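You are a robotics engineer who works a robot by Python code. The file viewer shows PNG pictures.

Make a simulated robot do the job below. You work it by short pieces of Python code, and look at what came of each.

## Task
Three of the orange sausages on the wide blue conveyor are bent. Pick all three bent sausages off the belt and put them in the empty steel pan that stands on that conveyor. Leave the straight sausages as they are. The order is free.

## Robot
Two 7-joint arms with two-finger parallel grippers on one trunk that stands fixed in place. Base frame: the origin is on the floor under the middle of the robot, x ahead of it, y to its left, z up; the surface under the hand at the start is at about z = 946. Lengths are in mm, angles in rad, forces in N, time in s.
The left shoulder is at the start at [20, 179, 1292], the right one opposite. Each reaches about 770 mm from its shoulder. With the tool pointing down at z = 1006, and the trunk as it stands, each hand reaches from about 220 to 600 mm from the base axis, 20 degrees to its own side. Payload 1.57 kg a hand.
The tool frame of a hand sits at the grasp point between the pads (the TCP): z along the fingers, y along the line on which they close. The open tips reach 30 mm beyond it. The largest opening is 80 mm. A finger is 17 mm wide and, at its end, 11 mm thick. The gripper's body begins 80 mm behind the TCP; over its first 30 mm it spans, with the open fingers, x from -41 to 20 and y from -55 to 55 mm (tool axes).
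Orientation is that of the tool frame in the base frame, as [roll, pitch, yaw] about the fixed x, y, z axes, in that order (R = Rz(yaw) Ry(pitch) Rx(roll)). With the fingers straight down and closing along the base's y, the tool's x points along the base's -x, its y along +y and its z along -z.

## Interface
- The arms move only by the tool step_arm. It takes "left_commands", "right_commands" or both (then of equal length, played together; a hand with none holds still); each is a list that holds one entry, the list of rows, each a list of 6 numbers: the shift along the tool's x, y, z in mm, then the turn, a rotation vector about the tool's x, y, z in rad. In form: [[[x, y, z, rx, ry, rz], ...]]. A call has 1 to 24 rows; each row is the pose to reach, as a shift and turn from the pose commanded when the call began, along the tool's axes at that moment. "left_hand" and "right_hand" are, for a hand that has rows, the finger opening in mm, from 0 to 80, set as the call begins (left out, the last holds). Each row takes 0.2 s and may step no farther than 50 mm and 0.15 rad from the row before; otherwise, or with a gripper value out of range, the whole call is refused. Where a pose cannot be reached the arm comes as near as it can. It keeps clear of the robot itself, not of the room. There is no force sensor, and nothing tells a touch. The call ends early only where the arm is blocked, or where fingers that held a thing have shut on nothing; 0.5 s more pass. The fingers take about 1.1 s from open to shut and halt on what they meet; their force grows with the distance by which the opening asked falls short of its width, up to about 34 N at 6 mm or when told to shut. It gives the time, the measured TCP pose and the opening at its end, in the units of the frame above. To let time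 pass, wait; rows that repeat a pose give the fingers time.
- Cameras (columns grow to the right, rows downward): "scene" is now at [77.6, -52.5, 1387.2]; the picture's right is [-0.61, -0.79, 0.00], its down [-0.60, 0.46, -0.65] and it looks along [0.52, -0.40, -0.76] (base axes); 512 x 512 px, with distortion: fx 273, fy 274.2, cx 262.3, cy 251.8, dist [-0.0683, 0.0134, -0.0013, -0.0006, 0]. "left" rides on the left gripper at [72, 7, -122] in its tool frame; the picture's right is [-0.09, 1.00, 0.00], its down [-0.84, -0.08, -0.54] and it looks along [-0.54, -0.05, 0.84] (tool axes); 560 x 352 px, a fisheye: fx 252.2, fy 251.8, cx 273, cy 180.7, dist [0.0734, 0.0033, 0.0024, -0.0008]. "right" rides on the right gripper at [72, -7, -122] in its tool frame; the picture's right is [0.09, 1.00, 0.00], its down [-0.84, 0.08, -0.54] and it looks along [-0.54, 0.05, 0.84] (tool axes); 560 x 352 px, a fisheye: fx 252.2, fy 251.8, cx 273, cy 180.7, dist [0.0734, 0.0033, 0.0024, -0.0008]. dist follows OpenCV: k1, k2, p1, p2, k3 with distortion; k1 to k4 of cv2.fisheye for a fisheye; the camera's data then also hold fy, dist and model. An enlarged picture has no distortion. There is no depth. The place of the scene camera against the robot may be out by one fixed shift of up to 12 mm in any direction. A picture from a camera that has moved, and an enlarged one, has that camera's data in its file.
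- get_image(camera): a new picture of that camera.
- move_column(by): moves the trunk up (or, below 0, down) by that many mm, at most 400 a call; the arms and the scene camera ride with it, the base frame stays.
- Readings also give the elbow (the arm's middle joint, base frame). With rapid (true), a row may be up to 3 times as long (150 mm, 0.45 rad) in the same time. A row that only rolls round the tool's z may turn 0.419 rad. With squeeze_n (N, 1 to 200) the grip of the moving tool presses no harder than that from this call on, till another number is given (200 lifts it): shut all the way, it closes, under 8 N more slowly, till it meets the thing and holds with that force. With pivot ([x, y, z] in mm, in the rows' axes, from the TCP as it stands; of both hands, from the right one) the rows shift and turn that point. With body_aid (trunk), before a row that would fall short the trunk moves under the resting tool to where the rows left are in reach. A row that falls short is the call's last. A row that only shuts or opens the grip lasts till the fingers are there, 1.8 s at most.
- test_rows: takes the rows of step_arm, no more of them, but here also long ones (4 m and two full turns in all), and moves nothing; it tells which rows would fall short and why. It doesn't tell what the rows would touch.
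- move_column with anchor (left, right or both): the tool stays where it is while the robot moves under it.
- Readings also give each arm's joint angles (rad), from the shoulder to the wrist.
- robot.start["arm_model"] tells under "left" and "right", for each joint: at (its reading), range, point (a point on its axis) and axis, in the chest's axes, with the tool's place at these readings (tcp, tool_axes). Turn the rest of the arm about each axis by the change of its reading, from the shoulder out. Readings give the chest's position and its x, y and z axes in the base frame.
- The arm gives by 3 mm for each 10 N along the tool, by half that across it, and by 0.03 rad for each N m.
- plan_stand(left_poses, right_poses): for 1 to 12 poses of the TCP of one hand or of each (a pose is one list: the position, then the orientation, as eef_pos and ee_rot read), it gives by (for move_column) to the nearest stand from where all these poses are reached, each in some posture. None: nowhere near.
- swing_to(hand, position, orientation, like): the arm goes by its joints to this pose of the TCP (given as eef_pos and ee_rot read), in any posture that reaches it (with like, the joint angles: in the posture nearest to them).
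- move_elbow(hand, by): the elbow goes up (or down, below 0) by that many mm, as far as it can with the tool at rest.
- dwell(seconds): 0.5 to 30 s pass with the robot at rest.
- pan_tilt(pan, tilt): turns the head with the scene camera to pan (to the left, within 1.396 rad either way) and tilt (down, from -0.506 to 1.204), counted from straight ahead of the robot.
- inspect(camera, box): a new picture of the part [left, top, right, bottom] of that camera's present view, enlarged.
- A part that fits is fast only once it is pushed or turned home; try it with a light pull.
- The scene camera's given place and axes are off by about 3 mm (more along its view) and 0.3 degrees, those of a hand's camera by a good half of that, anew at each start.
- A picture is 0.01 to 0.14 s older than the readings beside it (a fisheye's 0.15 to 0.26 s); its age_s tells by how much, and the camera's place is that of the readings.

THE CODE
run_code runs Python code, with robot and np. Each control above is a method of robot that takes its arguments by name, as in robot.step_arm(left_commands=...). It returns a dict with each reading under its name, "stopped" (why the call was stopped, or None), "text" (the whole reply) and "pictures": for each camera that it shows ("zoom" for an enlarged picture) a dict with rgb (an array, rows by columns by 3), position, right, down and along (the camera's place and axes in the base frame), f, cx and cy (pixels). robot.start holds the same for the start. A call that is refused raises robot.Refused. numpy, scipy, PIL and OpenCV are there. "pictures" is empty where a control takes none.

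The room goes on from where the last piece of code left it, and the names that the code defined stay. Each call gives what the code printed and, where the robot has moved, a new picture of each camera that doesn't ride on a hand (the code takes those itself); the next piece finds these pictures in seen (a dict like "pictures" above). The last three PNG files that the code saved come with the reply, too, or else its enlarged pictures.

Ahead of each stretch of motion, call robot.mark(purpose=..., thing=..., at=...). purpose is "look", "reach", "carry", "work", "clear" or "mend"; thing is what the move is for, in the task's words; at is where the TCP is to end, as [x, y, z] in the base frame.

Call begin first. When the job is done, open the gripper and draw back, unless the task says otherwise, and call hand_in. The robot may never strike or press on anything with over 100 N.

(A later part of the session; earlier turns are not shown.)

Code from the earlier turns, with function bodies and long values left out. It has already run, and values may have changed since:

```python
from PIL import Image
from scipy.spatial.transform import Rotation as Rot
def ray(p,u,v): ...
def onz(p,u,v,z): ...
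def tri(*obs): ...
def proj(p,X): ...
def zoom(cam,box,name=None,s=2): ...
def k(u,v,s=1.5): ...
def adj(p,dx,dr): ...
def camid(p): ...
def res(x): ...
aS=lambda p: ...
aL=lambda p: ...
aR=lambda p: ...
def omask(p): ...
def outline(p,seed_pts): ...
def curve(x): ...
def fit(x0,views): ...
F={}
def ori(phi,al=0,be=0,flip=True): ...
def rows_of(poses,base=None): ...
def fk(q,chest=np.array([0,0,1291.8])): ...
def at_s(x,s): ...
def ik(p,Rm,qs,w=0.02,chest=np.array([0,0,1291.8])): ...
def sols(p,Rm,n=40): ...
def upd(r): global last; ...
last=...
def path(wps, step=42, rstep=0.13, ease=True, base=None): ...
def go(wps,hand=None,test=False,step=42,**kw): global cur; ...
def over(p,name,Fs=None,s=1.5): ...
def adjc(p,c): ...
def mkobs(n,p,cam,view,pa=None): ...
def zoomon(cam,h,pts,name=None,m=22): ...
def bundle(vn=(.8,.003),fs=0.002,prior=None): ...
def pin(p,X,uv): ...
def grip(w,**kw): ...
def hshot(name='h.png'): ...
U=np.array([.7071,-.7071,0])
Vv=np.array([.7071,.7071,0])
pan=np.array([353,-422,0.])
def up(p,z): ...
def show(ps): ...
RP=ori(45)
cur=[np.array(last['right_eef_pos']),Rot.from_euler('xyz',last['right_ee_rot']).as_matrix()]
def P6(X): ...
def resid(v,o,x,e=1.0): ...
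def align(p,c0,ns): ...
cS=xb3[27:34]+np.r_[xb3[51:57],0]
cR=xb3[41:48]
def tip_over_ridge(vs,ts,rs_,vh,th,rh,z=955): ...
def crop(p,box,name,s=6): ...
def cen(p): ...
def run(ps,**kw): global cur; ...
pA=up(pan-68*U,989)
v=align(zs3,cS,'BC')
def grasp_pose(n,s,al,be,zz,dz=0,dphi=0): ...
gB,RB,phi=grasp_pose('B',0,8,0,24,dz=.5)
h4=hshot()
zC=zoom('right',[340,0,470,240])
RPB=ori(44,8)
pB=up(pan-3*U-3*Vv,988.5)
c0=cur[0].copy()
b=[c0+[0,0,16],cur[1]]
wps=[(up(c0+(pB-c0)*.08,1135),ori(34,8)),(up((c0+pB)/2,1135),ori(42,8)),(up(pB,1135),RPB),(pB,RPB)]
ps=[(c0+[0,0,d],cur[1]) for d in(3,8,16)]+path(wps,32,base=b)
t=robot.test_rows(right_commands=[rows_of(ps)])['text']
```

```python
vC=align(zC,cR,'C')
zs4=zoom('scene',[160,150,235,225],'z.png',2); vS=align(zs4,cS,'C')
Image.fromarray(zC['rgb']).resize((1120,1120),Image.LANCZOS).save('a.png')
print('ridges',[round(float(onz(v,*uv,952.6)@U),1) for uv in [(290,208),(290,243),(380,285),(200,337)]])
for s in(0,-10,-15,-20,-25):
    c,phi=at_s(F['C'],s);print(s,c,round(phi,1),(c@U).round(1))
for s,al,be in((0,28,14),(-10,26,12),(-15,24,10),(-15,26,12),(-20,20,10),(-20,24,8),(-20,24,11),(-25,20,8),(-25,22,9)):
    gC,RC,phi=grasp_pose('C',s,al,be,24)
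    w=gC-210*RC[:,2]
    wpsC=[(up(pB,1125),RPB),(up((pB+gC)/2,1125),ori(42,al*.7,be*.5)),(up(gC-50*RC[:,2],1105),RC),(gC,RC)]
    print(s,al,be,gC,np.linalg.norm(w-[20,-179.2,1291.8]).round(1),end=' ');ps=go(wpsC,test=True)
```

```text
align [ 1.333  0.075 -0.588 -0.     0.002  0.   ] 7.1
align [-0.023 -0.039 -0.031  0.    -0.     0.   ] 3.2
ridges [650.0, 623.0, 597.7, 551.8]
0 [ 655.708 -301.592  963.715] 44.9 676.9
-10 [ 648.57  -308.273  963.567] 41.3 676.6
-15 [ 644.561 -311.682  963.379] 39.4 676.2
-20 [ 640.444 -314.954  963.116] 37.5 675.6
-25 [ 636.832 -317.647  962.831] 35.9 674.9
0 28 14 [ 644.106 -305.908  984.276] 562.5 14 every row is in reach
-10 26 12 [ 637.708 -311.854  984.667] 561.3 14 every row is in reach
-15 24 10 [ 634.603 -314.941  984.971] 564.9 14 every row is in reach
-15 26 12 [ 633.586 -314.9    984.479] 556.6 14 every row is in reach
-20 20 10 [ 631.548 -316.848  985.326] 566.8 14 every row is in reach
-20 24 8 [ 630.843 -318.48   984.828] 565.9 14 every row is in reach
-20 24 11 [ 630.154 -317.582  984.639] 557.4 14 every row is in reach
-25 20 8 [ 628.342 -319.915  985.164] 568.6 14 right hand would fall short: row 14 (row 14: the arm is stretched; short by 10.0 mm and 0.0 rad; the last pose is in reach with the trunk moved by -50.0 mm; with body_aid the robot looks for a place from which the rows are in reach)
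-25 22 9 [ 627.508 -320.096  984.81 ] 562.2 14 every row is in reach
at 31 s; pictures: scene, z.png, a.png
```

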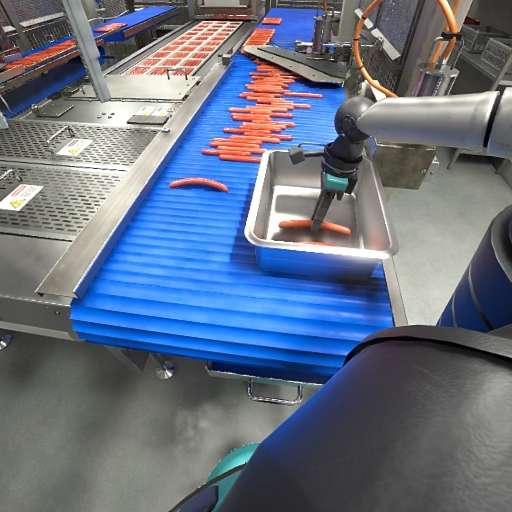

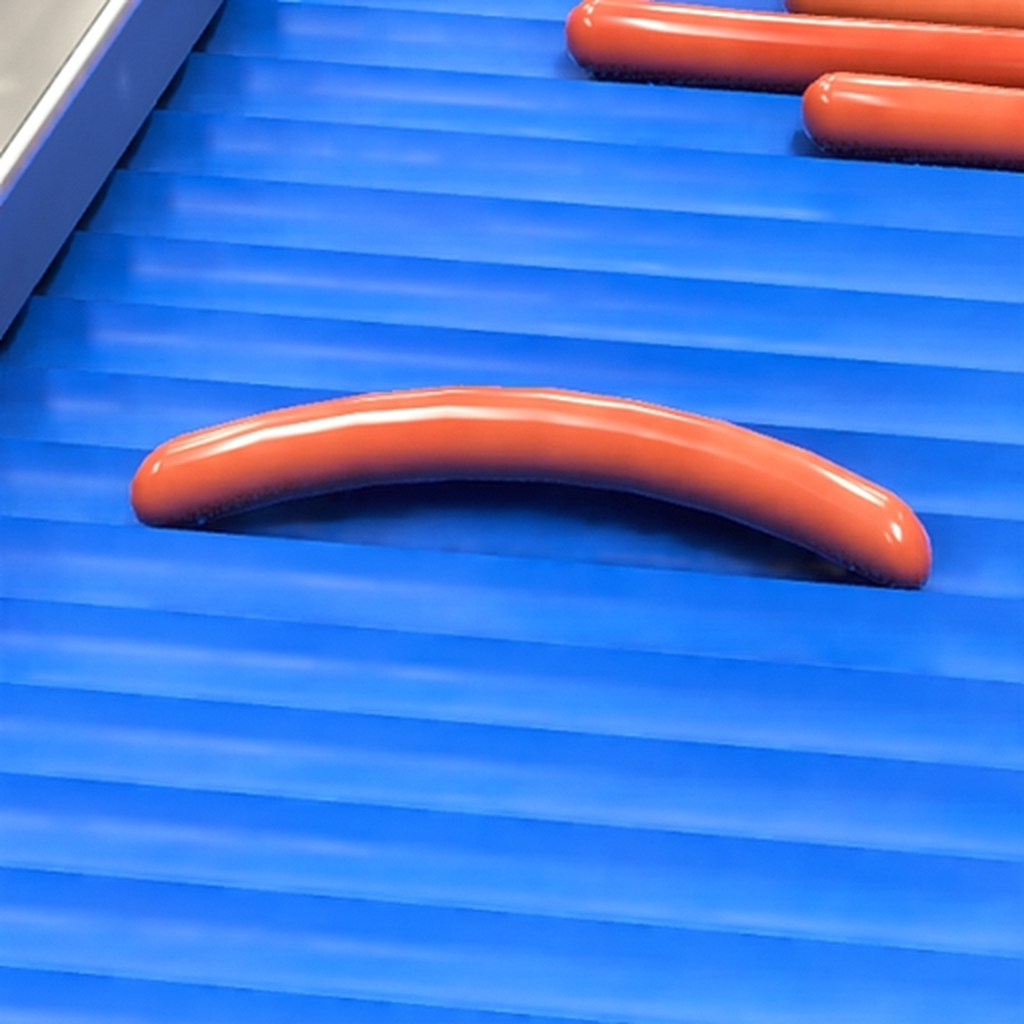

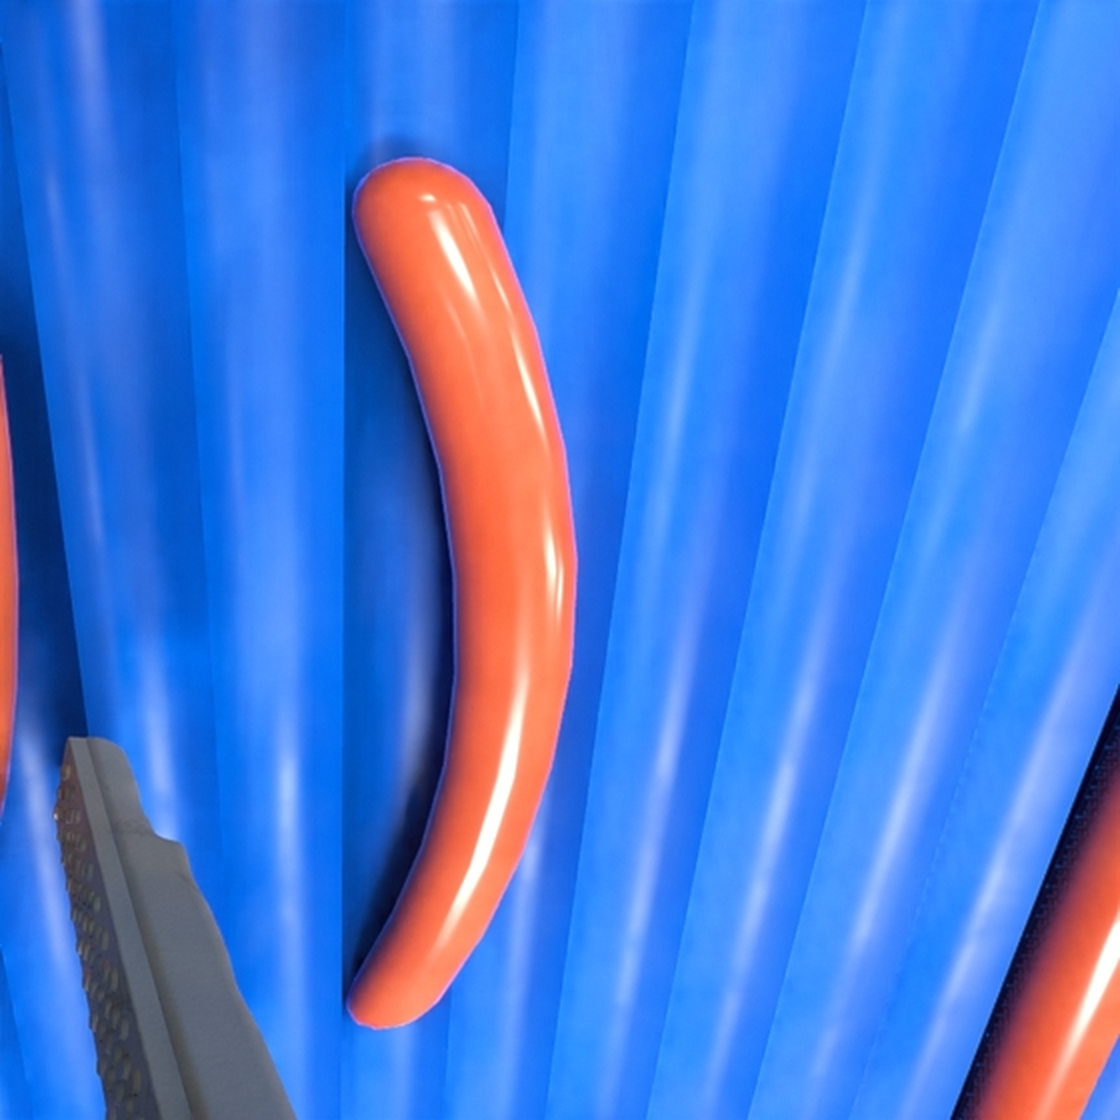

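```python
rid=[float(onz(vC,*k(*uv,2),952.6)@U) for uv in[(205,560),(344,560),(620,540),(755,540)]];print(rid)
r0=np.mean(np.array(rid)-[-25,0,50,75])
def belt(X):
    d=(X@U-r0)%25-12.5; Rr=18.1; return 947.6+Rr-np.sqrt(Rr*Rr-d*d)
def tipclear(p_,R_,w):
    out=[]
    for sg in(-1,1):
        X=np.array([p_+R_@[x,sg*(w/2+y),30] for x in np.linspace(-8,8,5) for y in np.linspace(0,11,23)])
        out.append(round(float((X[:,2]-belt(X)).min()),1))
    return out
rim=np.array([pan+a*U+b*Vv+[0,0,1053] for a in np.linspace(-162,162,82) for b in(-133,-119,119,133)]+[pan+a*U+b*Vv+[0,0,1053] for b in np.linspace(-133,133,67) for a in(-162,-148,148,162)])
def bodyclear(p_,R_):
    Q=(rim-p_)@R_; o=[]
    for lo,hi in(([-41,-55,-110],[20,55,-80]),([-45,-45,-250],[45,45,-110]),([45,-30,-160],[105,20,-110]),([-12,-35,-80],[12,35,30])):
        o.append(np.linalg.norm(np.maximum(0,np.maximum(np.array(lo)-Q,Q-np.array(hi))),axis=1).min())
    return round(float(min(o)))
for s,al,be in((-15,26,12),(-15,23,14),(-20,23,12),(-15,20,16)):
    for zz in(23,24,25):
        gC,RC,phi=grasp_pose('C',s,al,be,zz);print(s,al,be,zz,np.linalg.norm(gC-210*RC[:,2]-[20,-179.2,1291.8]).round(1),[tipclear(gC,RC,w) for w in(17,24,28,32)],bodyclear(gC,RC))
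```

```text
[625.862590476285, 650.9783412728425, 700.592039796933, 724.9715702561662]
-15 26 12 23 557.1 [[1.6, 7.8], [-0.3, 6.4], [-1.8, 6.1], [-3.6, 6.1]] 53
-15 26 12 24 556.6 [[2.4, 8.7], [0.5, 7.4], [-1.1, 7.1], [-2.9, 7.1]] 53
-15 26 12 25 556.0 [[3.3, 9.5], [1.2, 8.5], [-0.3, 8.0], [-2.3, 8.0]] 53
-15 23 14 23 555.7 [[1.3, 8.5], [-0.6, 7.4], [-2.1, 7.3], [-3.9, 7.3]] 61
-15 23 14 24 555.1 [[2.2, 9.3], [0.2, 8.5], [-1.3, 8.2], [-3.2, 8.2]] 61
-15 23 14 25 554.5 [[3.0, 10.2], [0.9, 9.6], [-0.6, 9.1], [-2.5, 9.1]] 61
-20 23 12 23 556.7 [[1.4, 7.7], [-0.7, 7.1], [-2.3, 6.3], [-4.3, 6.3]] 55
-20 23 12 24 556.2 [[2.2, 8.5], [0.0, 8.2], [-1.6, 7.3], [-3.5, 7.3]] 55
-20 23 12 25 555.6 [[3.0, 9.4], [0.8, 9.3], [-0.9, 8.2], [-2.4, 8.2]] 55
-15 20 16 23 554.8 [[1.1, 9.1], [-0.9, 8.5], [-2.3, 8.4], [-4.1, 8.4]] 68
-15 20 16 24 554.2 [[1.9, 10.0], [-0.1, 9.7], [-1.6, 9.4], [-3.4, 9.4]] 68
-15 20 16 25 553.6 [[2.8, 10.8], [0.7, 10.8], [-0.9, 10.2], [-2.8, 10.2]] 68
at 31 s; pictures: none, as the robot has not moved
```

```python
al,be=22,15
gC,RC,phi=grasp_pose('C',-15,al,be,24); gC=gC+2.7*RC[:,1]
print(RC[:,1]@U,[tipclear(gC,RC,w) for w in(17,29)],np.linalg.norm(gC-210*RC[:,2]-[20,-179.2,1291.8]))
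gC=gC+[0.3,0.6,.6]
wpsC=[(up(pB,1125),RPB),(up((pB+gC)/2,1125),ori(42,al*.7,be*.5)),(up(gC-70*RC[:,2],1095),RC),(gC,RC)]
ps=go(wpsC,test=True,step=38);show(ps);cl=[bodyclear(*q) for q in ps];print(cl)
if min(cl)>20:
    robot.mark(purpose='clear',thing='second bent sausage in the pan',at=pB.tolist())
    grip(29)
    robot.mark(purpose='reach',thing='third bent sausage',at=gC.tolist())
    go(wpsC,step=38)
    h4=hshot();zf1=zoom('scene',[160,145,235,220],'z.png',2);zt1=zoom('right',[225,100,325,200],'zt.png',1.5)
```

```text
0.961354319234808 [[3.1, 9.5], [0.1, 8.7]] 555.7665126527618
15 every row is in reach
u -3 v -3 z 1007 | u -3 v -3 z 1043 | u -1 v 1 z 1080 | u 6 v 17 z 1111 | u 20 v 48 z 1124 | u 35 v 81 z 1125 | u 50 v 115 z 1123 | u 64 v 148 z 1119 | u 78 v 182 z 1113 | u 90 v 214 z 1103 | u 102 v 242 z 1083 | u 112 v 260 z 1052 | u 118 v 269 z 1018 | u 122 v 274 z 997 | u 124 v 276 z 986 | 
[69, 90, 102, 89, 67, 46, 35, 32, 53, 81, 89, 78, 70, 65, 64]
{'t': 31.2, 'right_eef_pos': [345.2, -422.6, 988.1], 'right_ee_rot': [-3.14, -0.141, 0.772], 'right_grip_width': 29.0, 'right_joint angles': [1.384, 1.496, -1.693, 1.689, 1.604, -1.148, 2.541], 'right_elbow': [65.6, -467.6, 1278.0], 'chest position': [0.7, 0.1, 1291.1]}
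{'t': 34.7, 'right_eef_pos': [632.7, -315.2, 986.6], 'right_ee_rot': [2.862, -0.369, 0.791], 'right_grip_width': 29.0, 'right_joint angles': [1.337, 0.543, -1.518, 0.574, 1.569, -0.909, 2.412], 'right_elbow': [276.8, -304.4, 1230.6], 'chest position': [-0.0, 0.4, 1290.8]}
at 35 s; pictures: scene, h.png, z.png, zt.png
```

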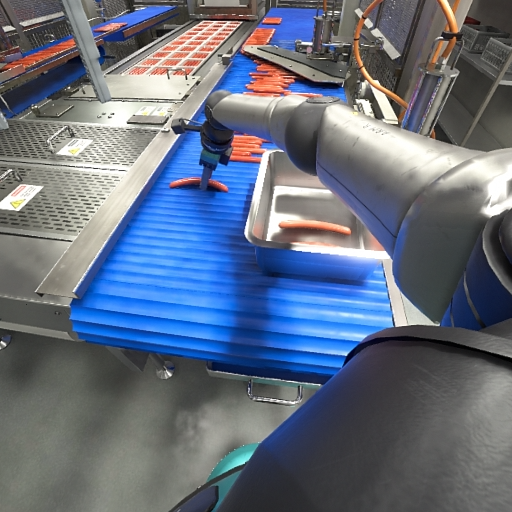

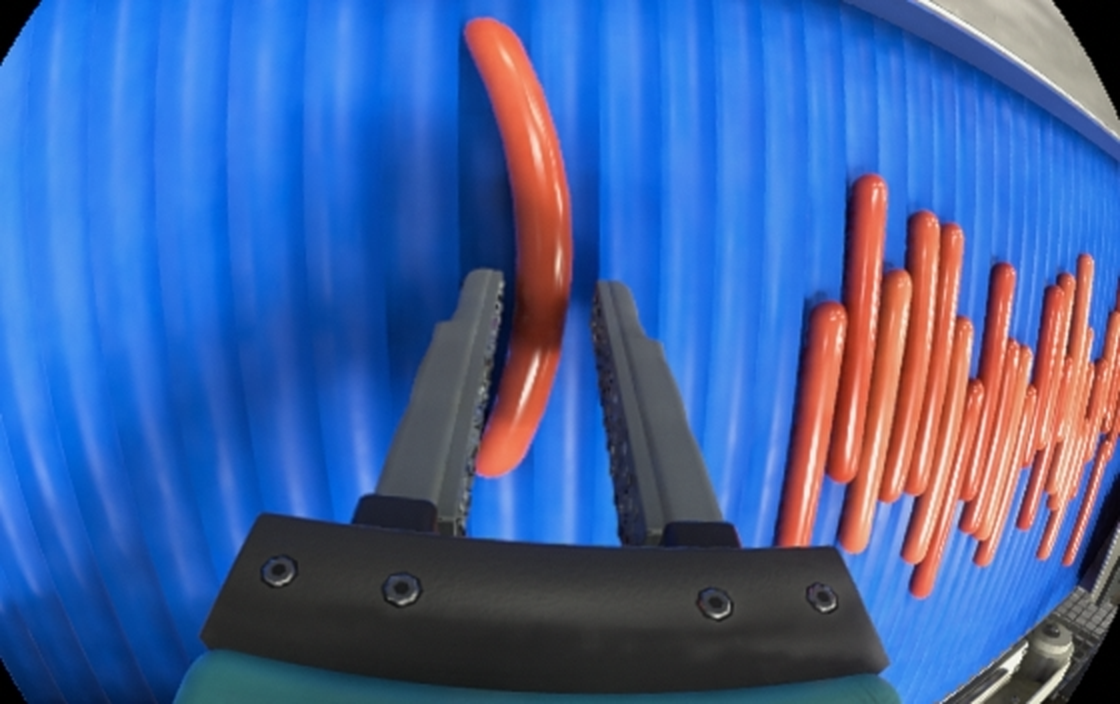

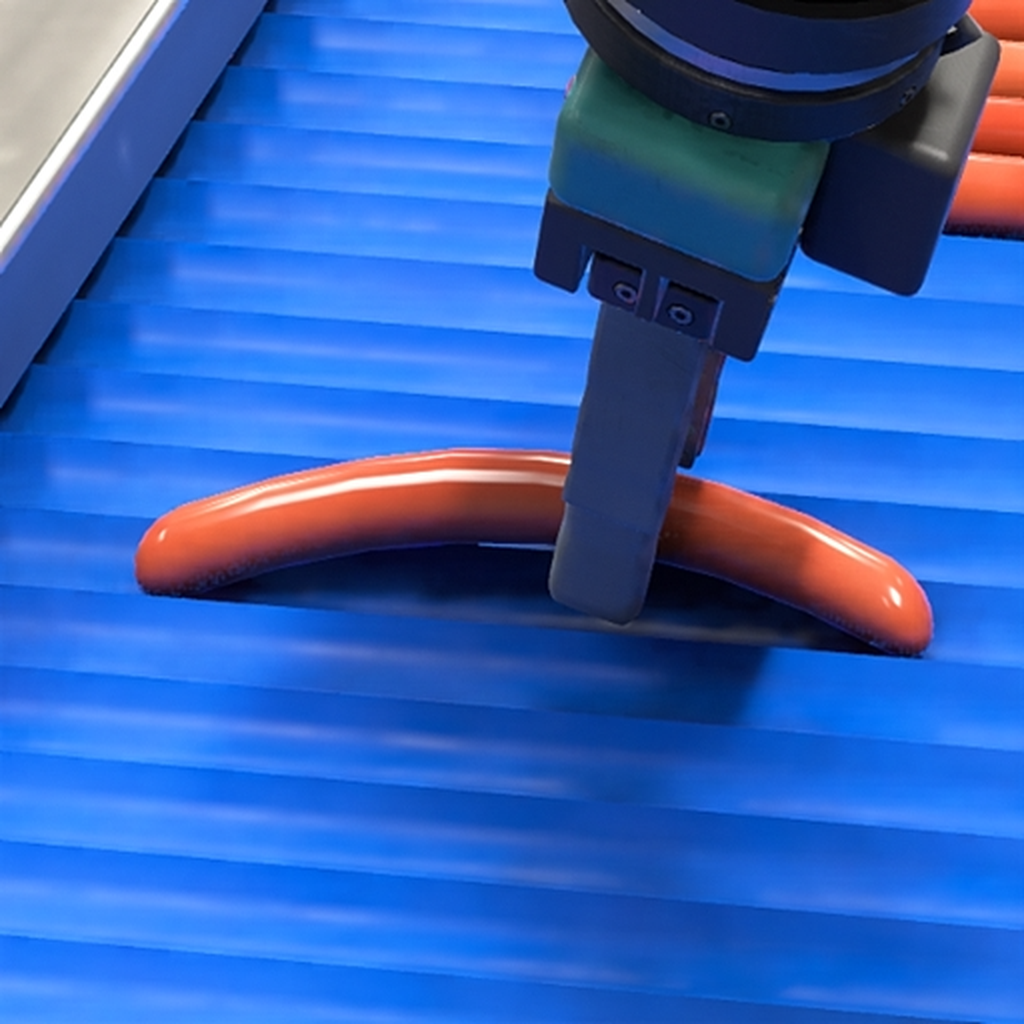

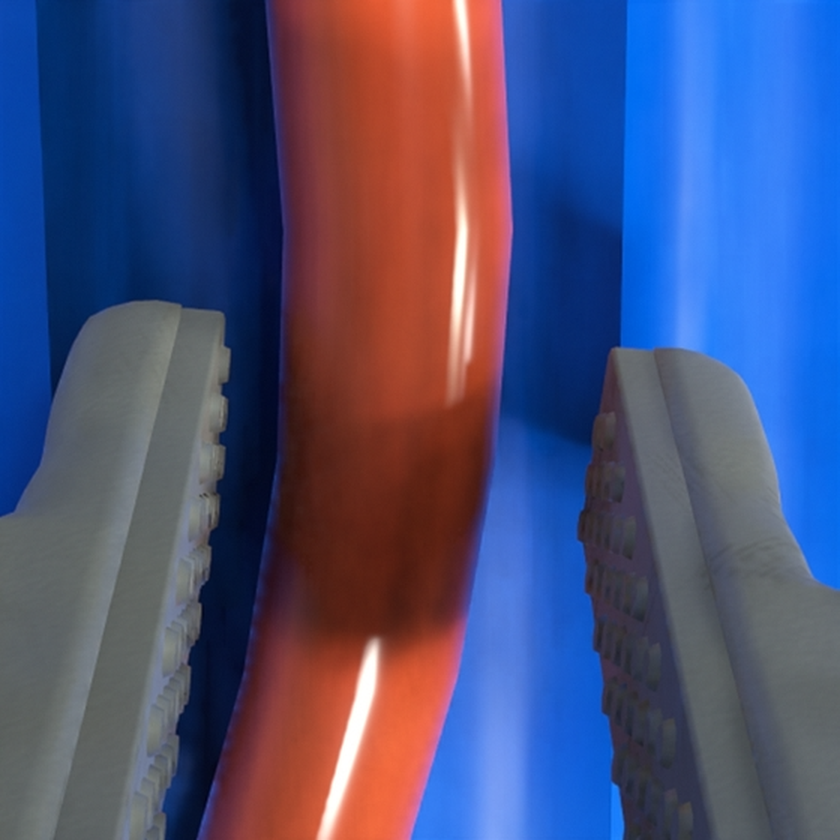

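```python
pm=np.array(last['right_eef_pos']);Rm=Rot.from_euler('xyz',last['right_ee_rot']).as_matrix()
print(gC,pm,tipclear(pm-[0,0,1.4],Rm,29))
zw=zoom('right',[170,5,380,250])
a=adjc(zf1,cS)
print(proj(a,[pm+Rm@[x,y,30] for x,y in((8,-24.5),(-8,-24.5),(-8.5,-15.6),(-8.5,15.6))])*2)
a,ea=pin(a,pm+Rm@[-8.3,15.6,29.8],k(691,468,2));print(ea)
b_,eb=pin(zt1,pm+Rm@[8.3,0,30],k(419,330));print(eb)
x,sd,ns=fit(F['C'],[a,adj(zw,eb,np.zeros(3))]);Q=(curve(x)-pm)@Rm
print(x,sd,[Q[np.argmin(abs(Q[:,0]-xx))] for xx in(-8,0,8)])
```

```text
[ 635.915 -314.358  986.172] [ 632.7 -315.2  986.6] [-1.2, 8.8]
[[549.594 598.341]
 [628.891 628.34 ]
 [644.891 593.83 ]
 [691.231 472.472]]
[-0.269  0.363 -0.605]
[-0.068  0.293 -0.087]
[ 593.519 -340.481  954.823  695.224 -239.413  953.904   15.996    9.706
    7.922] 0.4267087248088575 [array([-7.776, -1.868, 22.563]), array([ 0.027, -1.482, 25.18 ]), array([ 7.795, -1.541, 27.922])]
at 35 s; pictures: 129_zoom.png
```

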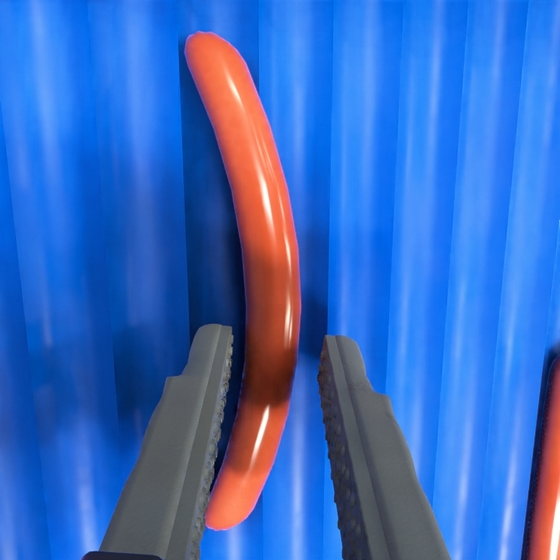

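```python
c0=cur[0].copy()
r=run([(c0+cur[1][:,2]*d,cur[1]) for d in(.4,.8,1.2,1.6)],right_hand=0,squeeze_n=26)
zf2=zoom('scene',[160,145,235,220],'z.png',2);zt2=zoom('right',[225,100,325,200],'zt.png',1.5);zw2=zoom('right',[170,5,380,250],'zw.png',1.5)
```

```text
{'t': 36.2, 'right_eef_pos': [635.0, -314.0, 987.7], 'right_ee_rot': [2.863, -0.371, 0.787], 'right_grip_width': 15.6, 'right_joint angles': [1.337, 0.529, -1.511, 0.546, 1.573, -0.909, 2.4], 'right_elbow': [276.1, -303.1, 1230.6], 'chest position': [0.3, 0.6, 1290.8]}
at 36 s; pictures: scene, z.png, zt.png, zw.png
```

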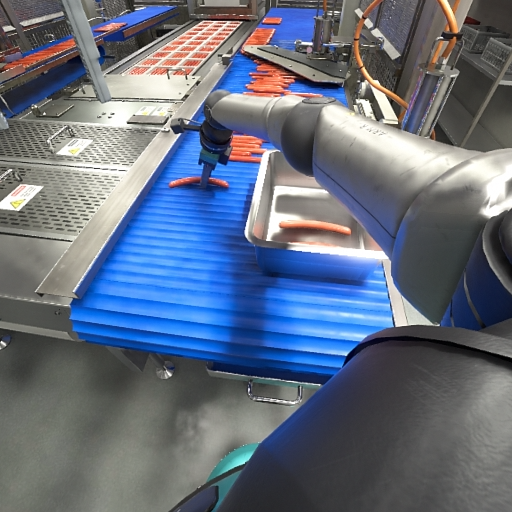

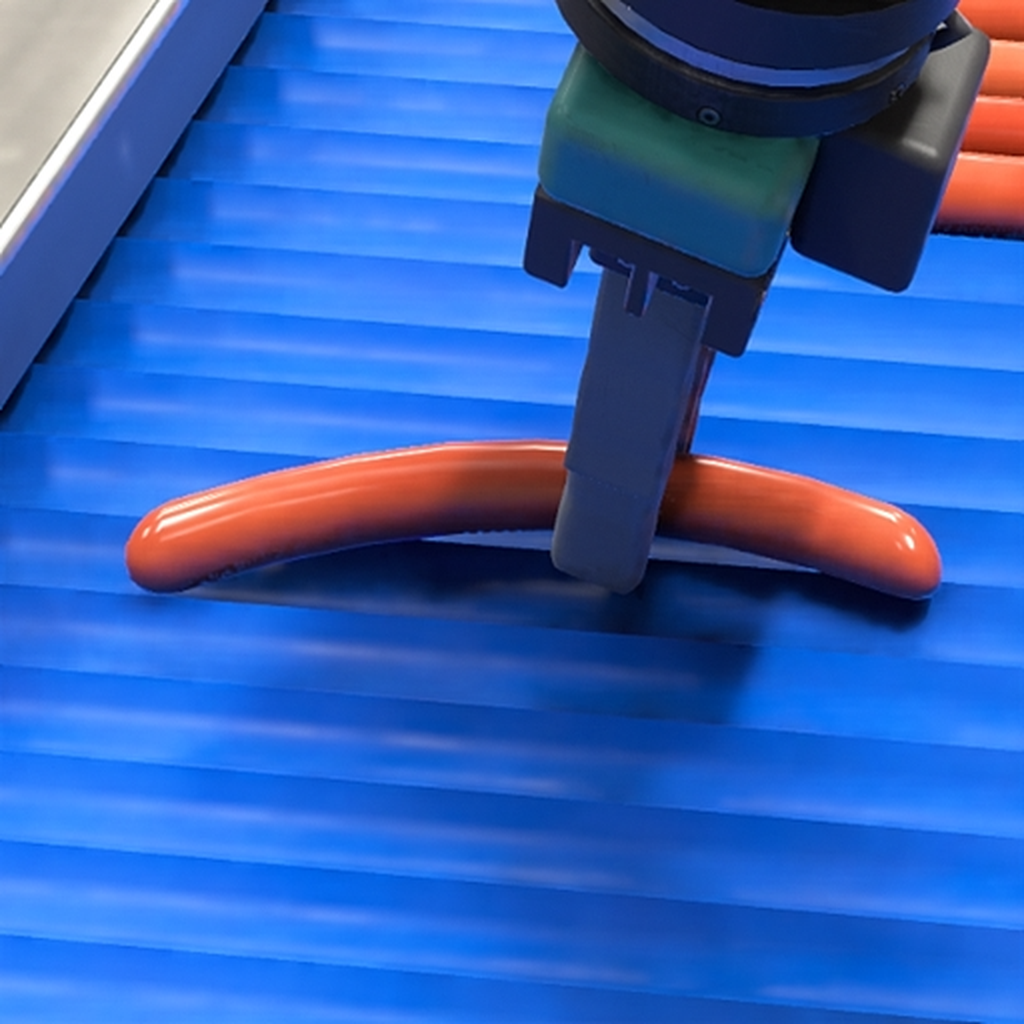

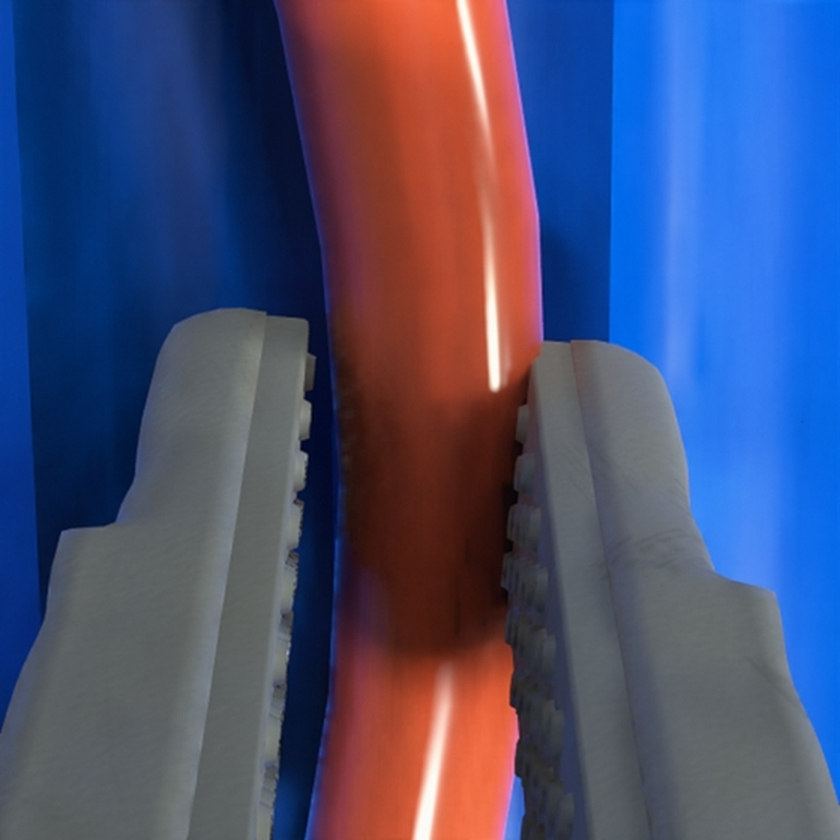

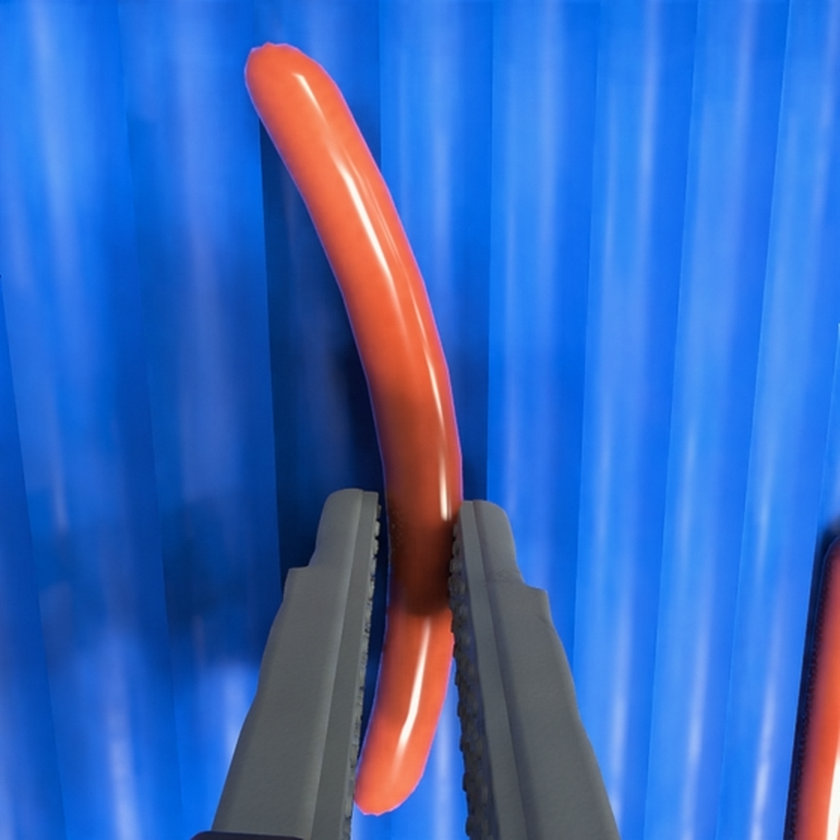

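```python
pm=np.array(last['right_eef_pos']);Rm=Rot.from_euler('xyz',last['right_ee_rot']).as_matrix()
a2=adj(adjc(zf2,cS),ea,np.zeros(3))
x0=x.copy();x0[:3]=onz(a2,*k(905,562,2),963)
xC,sd,ns=fit(x0,[a2,adj(zw2,eb,np.zeros(3))]);QC=(curve(xC)-pm)@Rm
print(xC,sd,[QC[np.argmin(abs(QC[:,0]-xx))] for xx in(-8,0,8)],QC[0],QC[100],QC[-1])
print(tipclear(pm-[0,0,1.4],Rm,15.6))
for ph,a_,b_ in((36,22,5),(36,22,0),(36,25,0),(36,25,5),(36,22,-5)):
    R_=ori(ph,a_,b_);W=QC@R_.T
    print(ph,a_,b_,W[[0,100,200],2],W[[0,100,200]]@U,W[[0,100,200]]@Vv,min((R_@[xx,yy,30])[2] for xx in(-8,8) for yy in(-25,25)))
```

```text
[ 600.443 -348.644  960.147  691.841 -235.403  959.305   17.681    4.179
    7.523] 0.7023743783717007 [array([-7.71 ,  3.954, 24.898]), array([ 0.124,  3.347, 27.67 ]), array([ 7.919,  2.294, 30.415])] [-55.593  -2.199   7.627] [14.955  0.952 32.879] [ 78.982 -31.472  54.645]
[4.0, 10.9]
36 22 5 [-27.983 -24.705 -23.742] [ -7.379   7.175 -14.493] [-48.125  25.372  97.163] -32.87401158881164
36 22 0 [-27.897 -24.883 -21.079] [ -9.788   5.036 -16.426] [-47.743  25.711  97.47 ] -30.81236838433092
36 25 0 [-30.407 -23.479 -16.146] [ -9.55    5.235 -16.274] [-46.235  26.962  98.432] -30.570179705025094
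36 25 5 [-30.483 -23.306 -18.828] [ -6.924   7.252 -14.765] [-46.651  26.642  98.194] -32.63274451054934
36 22 -5 [-27.599 -24.871 -18.256] [-12.182   2.891 -18.122] [-47.364  26.051  97.738] -32.87401158881164
at 36 s; pictures: none, as the robot has not moved
```

```python
RPC=ori(38,20.5,3); pC=up(pan+72*U-18*Vv,990)
robot.mark(purpose='carry',thing='third bent sausage to the steel pan',at=pC.tolist())
c0=cur[0].copy();dirn=np.array([-.25,-.05,1])
r=run([(c0+dirn*d,cur[1]) for d in(3,7,13,20)])
zf4=zoom('scene',[160,145,235,220],'z.png',2);zt4=zoom('right',[225,100,325,200],'zt.png',1.5);zw4=zoom('right',[170,5,380,250],'zw.png',1.5)
print(cen(zw2),cen(zw4))
```

```text
{'t': 37.4, 'right_eef_pos': [630.7, -315.4, 1004.8], 'right_ee_rot': [2.862, -0.37, 0.789], 'right_grip_width': 15.6, 'right_joint angles': [1.367, 0.59, -1.52, 0.663, 1.541, -0.941, 2.468], 'right_elbow': [273.5, -318.0, 1239.2], 'chest position': [0.2, 0.4, 1290.8]}
(array([289.023, 292.981]), np.int64(27606)) (array([324.21 , 313.841]), np.int64(32137))
at 37 s; pictures: scene, z.png, zt.png, zw.png
```

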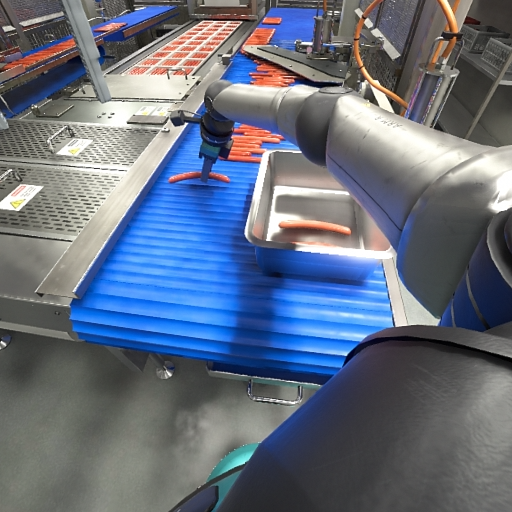

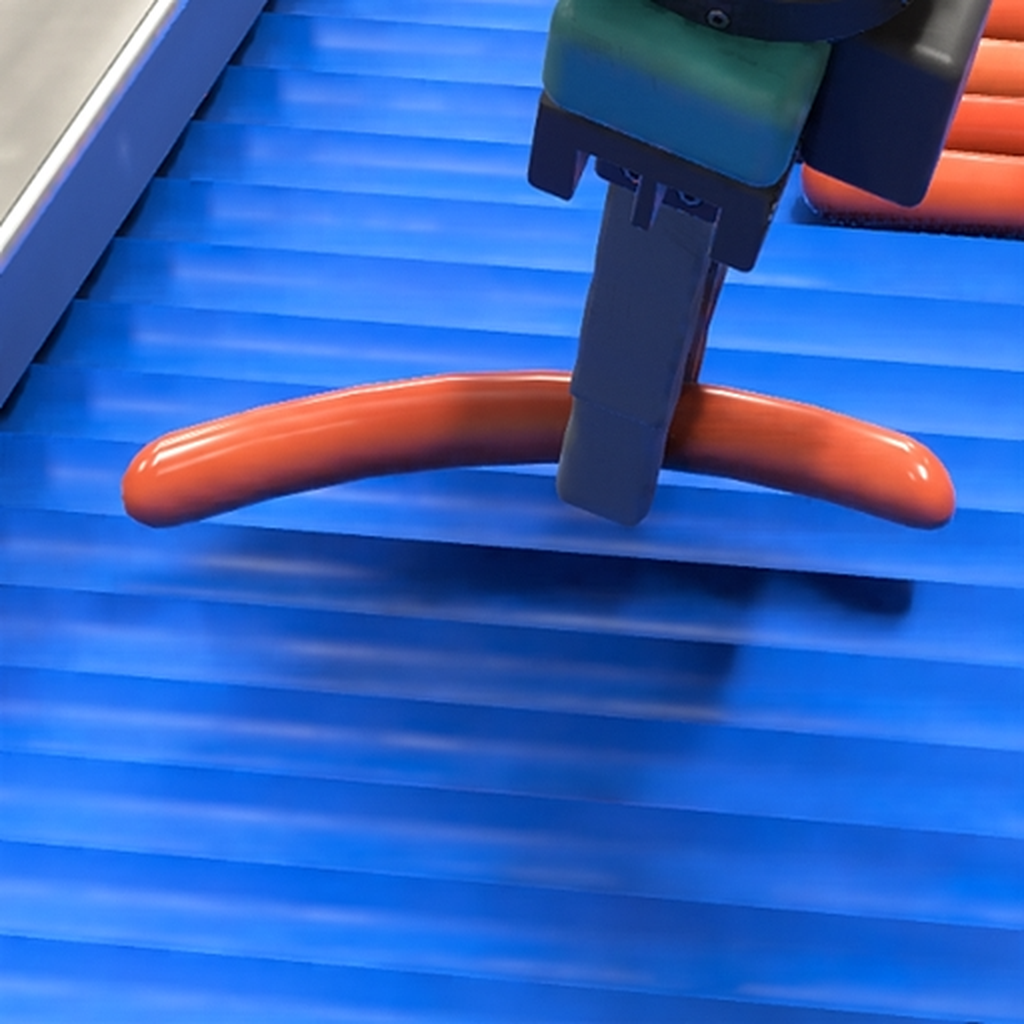

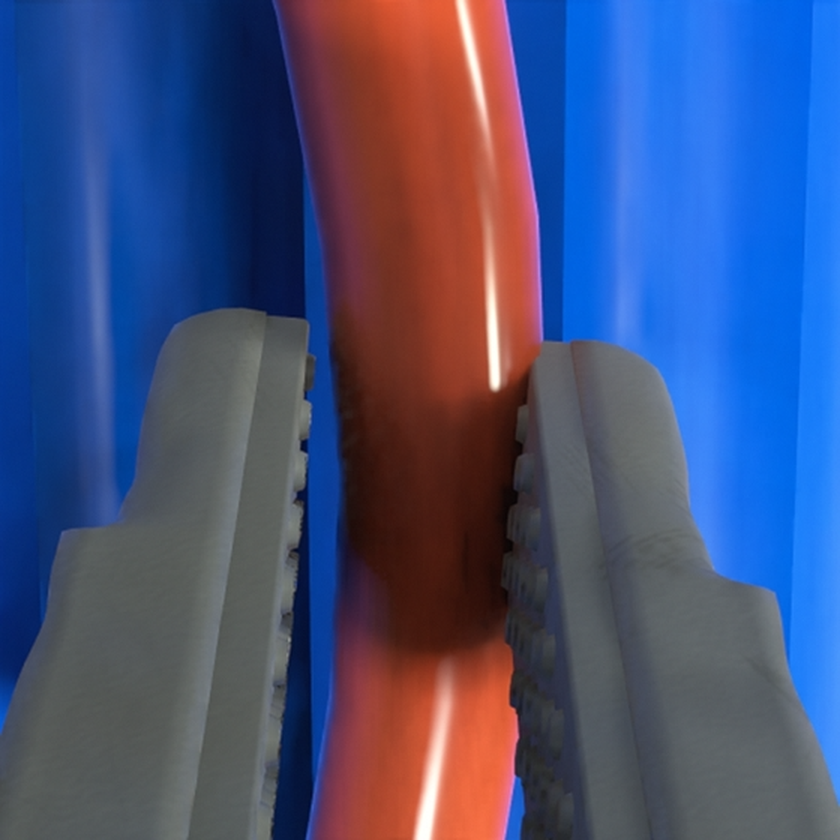

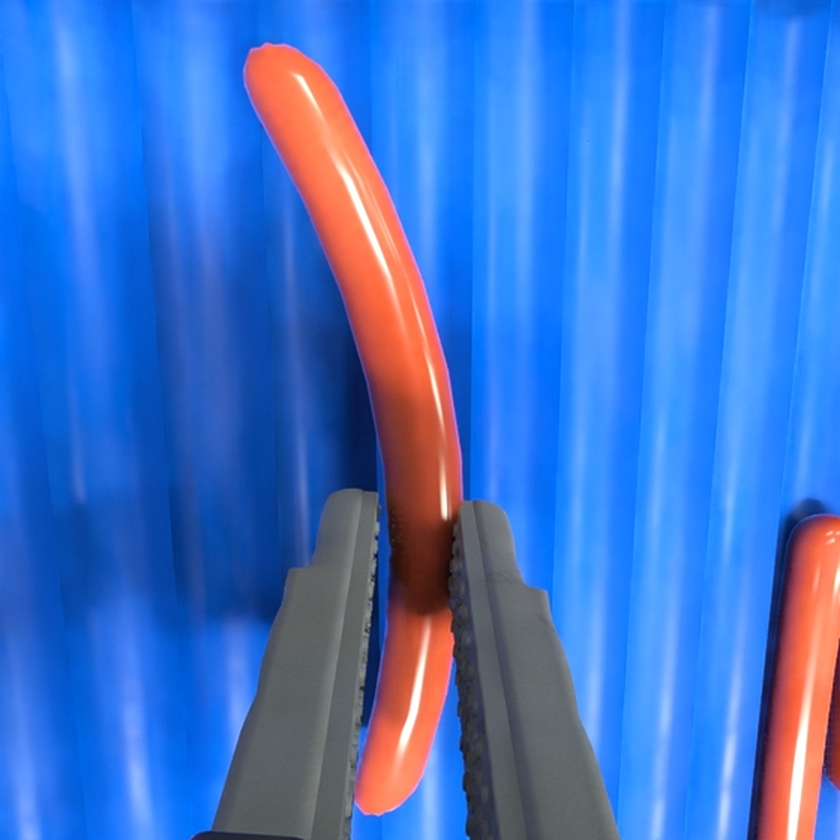

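```python
pC=up(pan+72*U-20*Vv,993)
c0=cur[0].copy()
wps=[(up(c0+(pC-c0)*.1,1140),ori(39,22,14)),(up((c0+pC)/2,1140),ori(39,21,8)),(up(pC,1140),RPC),(pC,RPC)]
ps=go(wps,test=True,step=30);show(ps)
cl=[bodyclear(*q) for q in ps];print(cl)
sc=[round(float(np.linalg.norm((QC[::10]@R_.T+p_)[:,None]-rim[None],axis=2).min()-9)) for p_,R_ in ps];print(sc)
W=QC@RPC.T+pC;print(W[[0,100,200],2],(W[[0,100,200]]-pan)@Vv,(W[[0,100,200]]-pan)@U)
if min(cl)>15 and min(sc)>18:
    robot.mark(purpose='carry',thing='third bent sausage to the steel pan',at=pC.tolist())
    go(wps,step=30)
    h3=hshot();zf=zoom('scene',[250,140,400,290],'z.png',2)
```

```text
19 every row is in reach
u 121 v 269 z 1019 | u 120 v 263 z 1047 | u 119 v 256 z 1075 | u 117 v 246 z 1103 | u 114 v 229 z 1126 | u 110 v 204 z 1138 | u 105 v 175 z 1140 | u 100 v 147 z 1140 | u 95 v 118 z 1140 | u 91 v 89 z 1140 | u 86 v 61 z 1140 | u 81 v 32 z 1138 | u 76 v 6 z 1128 | u 73 v -12 z 1105 | u 72 v -18 z 1077 | u 72 v -20 z 1048 | u 72 v -20 z 1019 | u 72 v -20 z 1002 | u 72 v -20 z 993 | 
[71, 79, 91, 107, 104, 87, 66, 52, 50, 57, 63, 64, 57, 44, 37, 40, 40, 29, 26]
[98, 79, 66, 59, 56, 53, 51, 52, 53, 53, 53, 51, 43, 35, 32, 43, 64, 79, 86]
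[966.308 967.525 967.86 ] [-68.934   5.053  76.103] [65.181 77.381 53.375]
{'t': 41.5, 'right_eef_pos': [389.4, -487.6, 994.1], 'right_ee_rot': [3.086, -0.353, 0.681], 'right_grip_width': 15.6, 'right_joint angles': [1.326, 1.471, -1.648, 1.361, 1.869, -0.976, 2.243], 'right_elbow': [74.2, -467.1, 1271.0], 'chest position': [0.1, 0.2, 1288.4]}
at 42 s; pictures: scene, h.png, z.png
```

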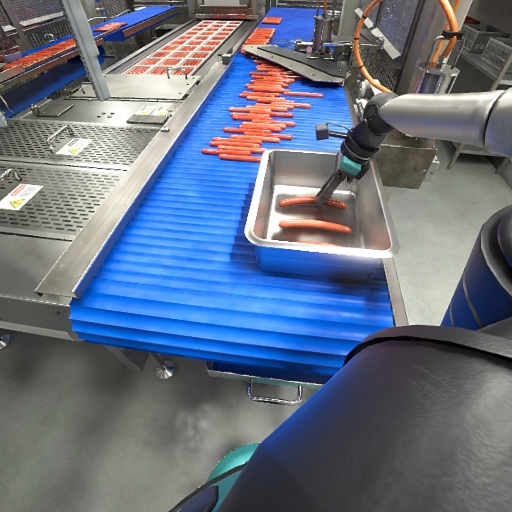

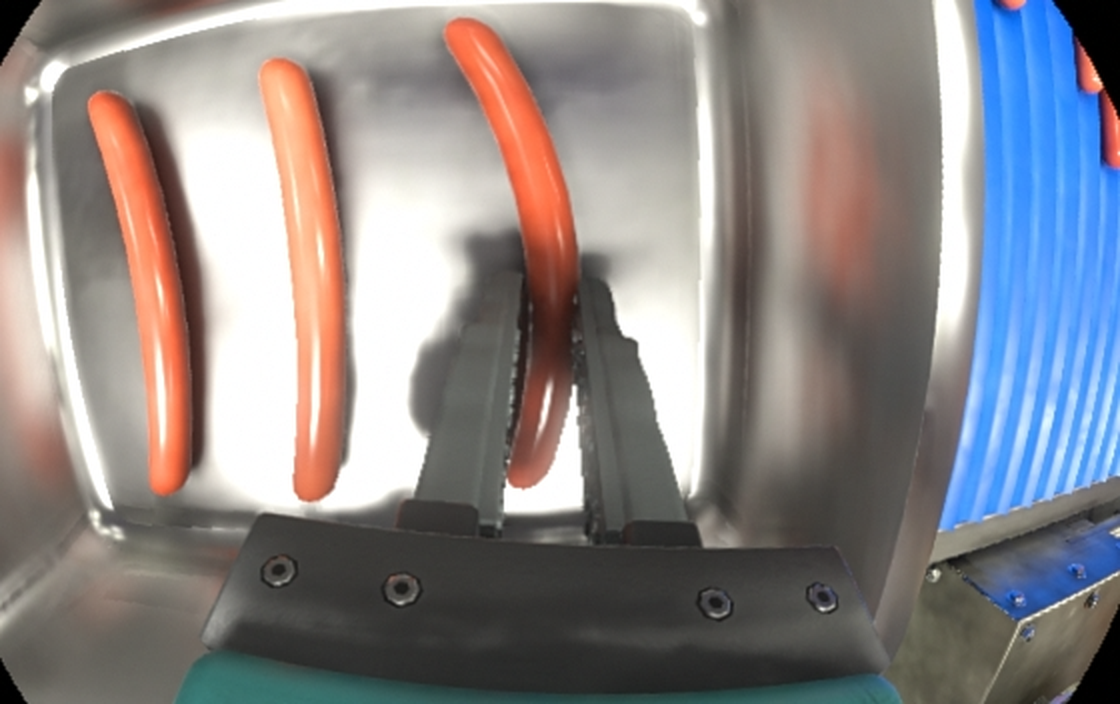

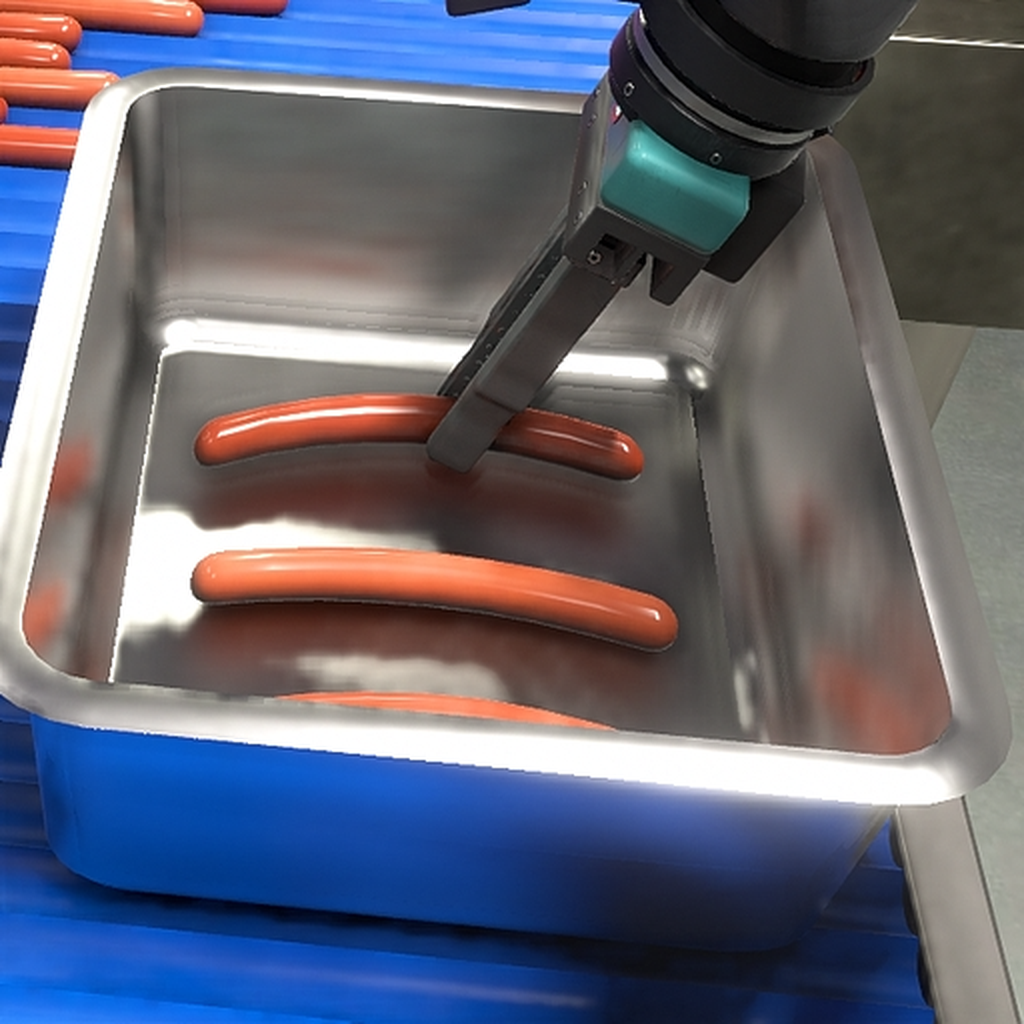

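```python
end=up(pC+15*Vv-15*U,1190)
robot.mark(purpose='clear',thing='third bent sausage in the pan',at=end.tolist())
grip(36)
go([(end,ori(40,14,2))])
h=hshot();zf=zoom('scene',[230,130,410,310],'z.png',2);zp2=zoom('scene',[180,40,330,190],'zp.png',1.5)
```

```text
{'t': 42.3, 'right_eef_pos': [389.4, -487.5, 994.1], 'right_ee_rot': [3.086, -0.353, 0.681], 'right_grip_width': 35.5, 'right_joint angles': [1.326, 1.471, -1.646, 1.361, 1.869, -0.976, 2.243], 'right_elbow': [74.2, -467.1, 1271.0], 'chest position': [0.1, 0.2, 1288.4]}
{'t': 44.1, 'right_eef_pos': [388.4, -465.0, 1191.7], 'right_ee_rot': [3.104, -0.249, 0.704], 'right_grip_width': 35.5, 'right_joint angles': [1.759, 1.424, -1.429, 1.422, 1.682, -1.682, 2.47], 'right_elbow': [88.2, -463.9, 1308.8], 'chest position': [0.1, -0.8, 1292.9]}
at 44 s; pictures: scene, h.png, z.png, zp.png
```

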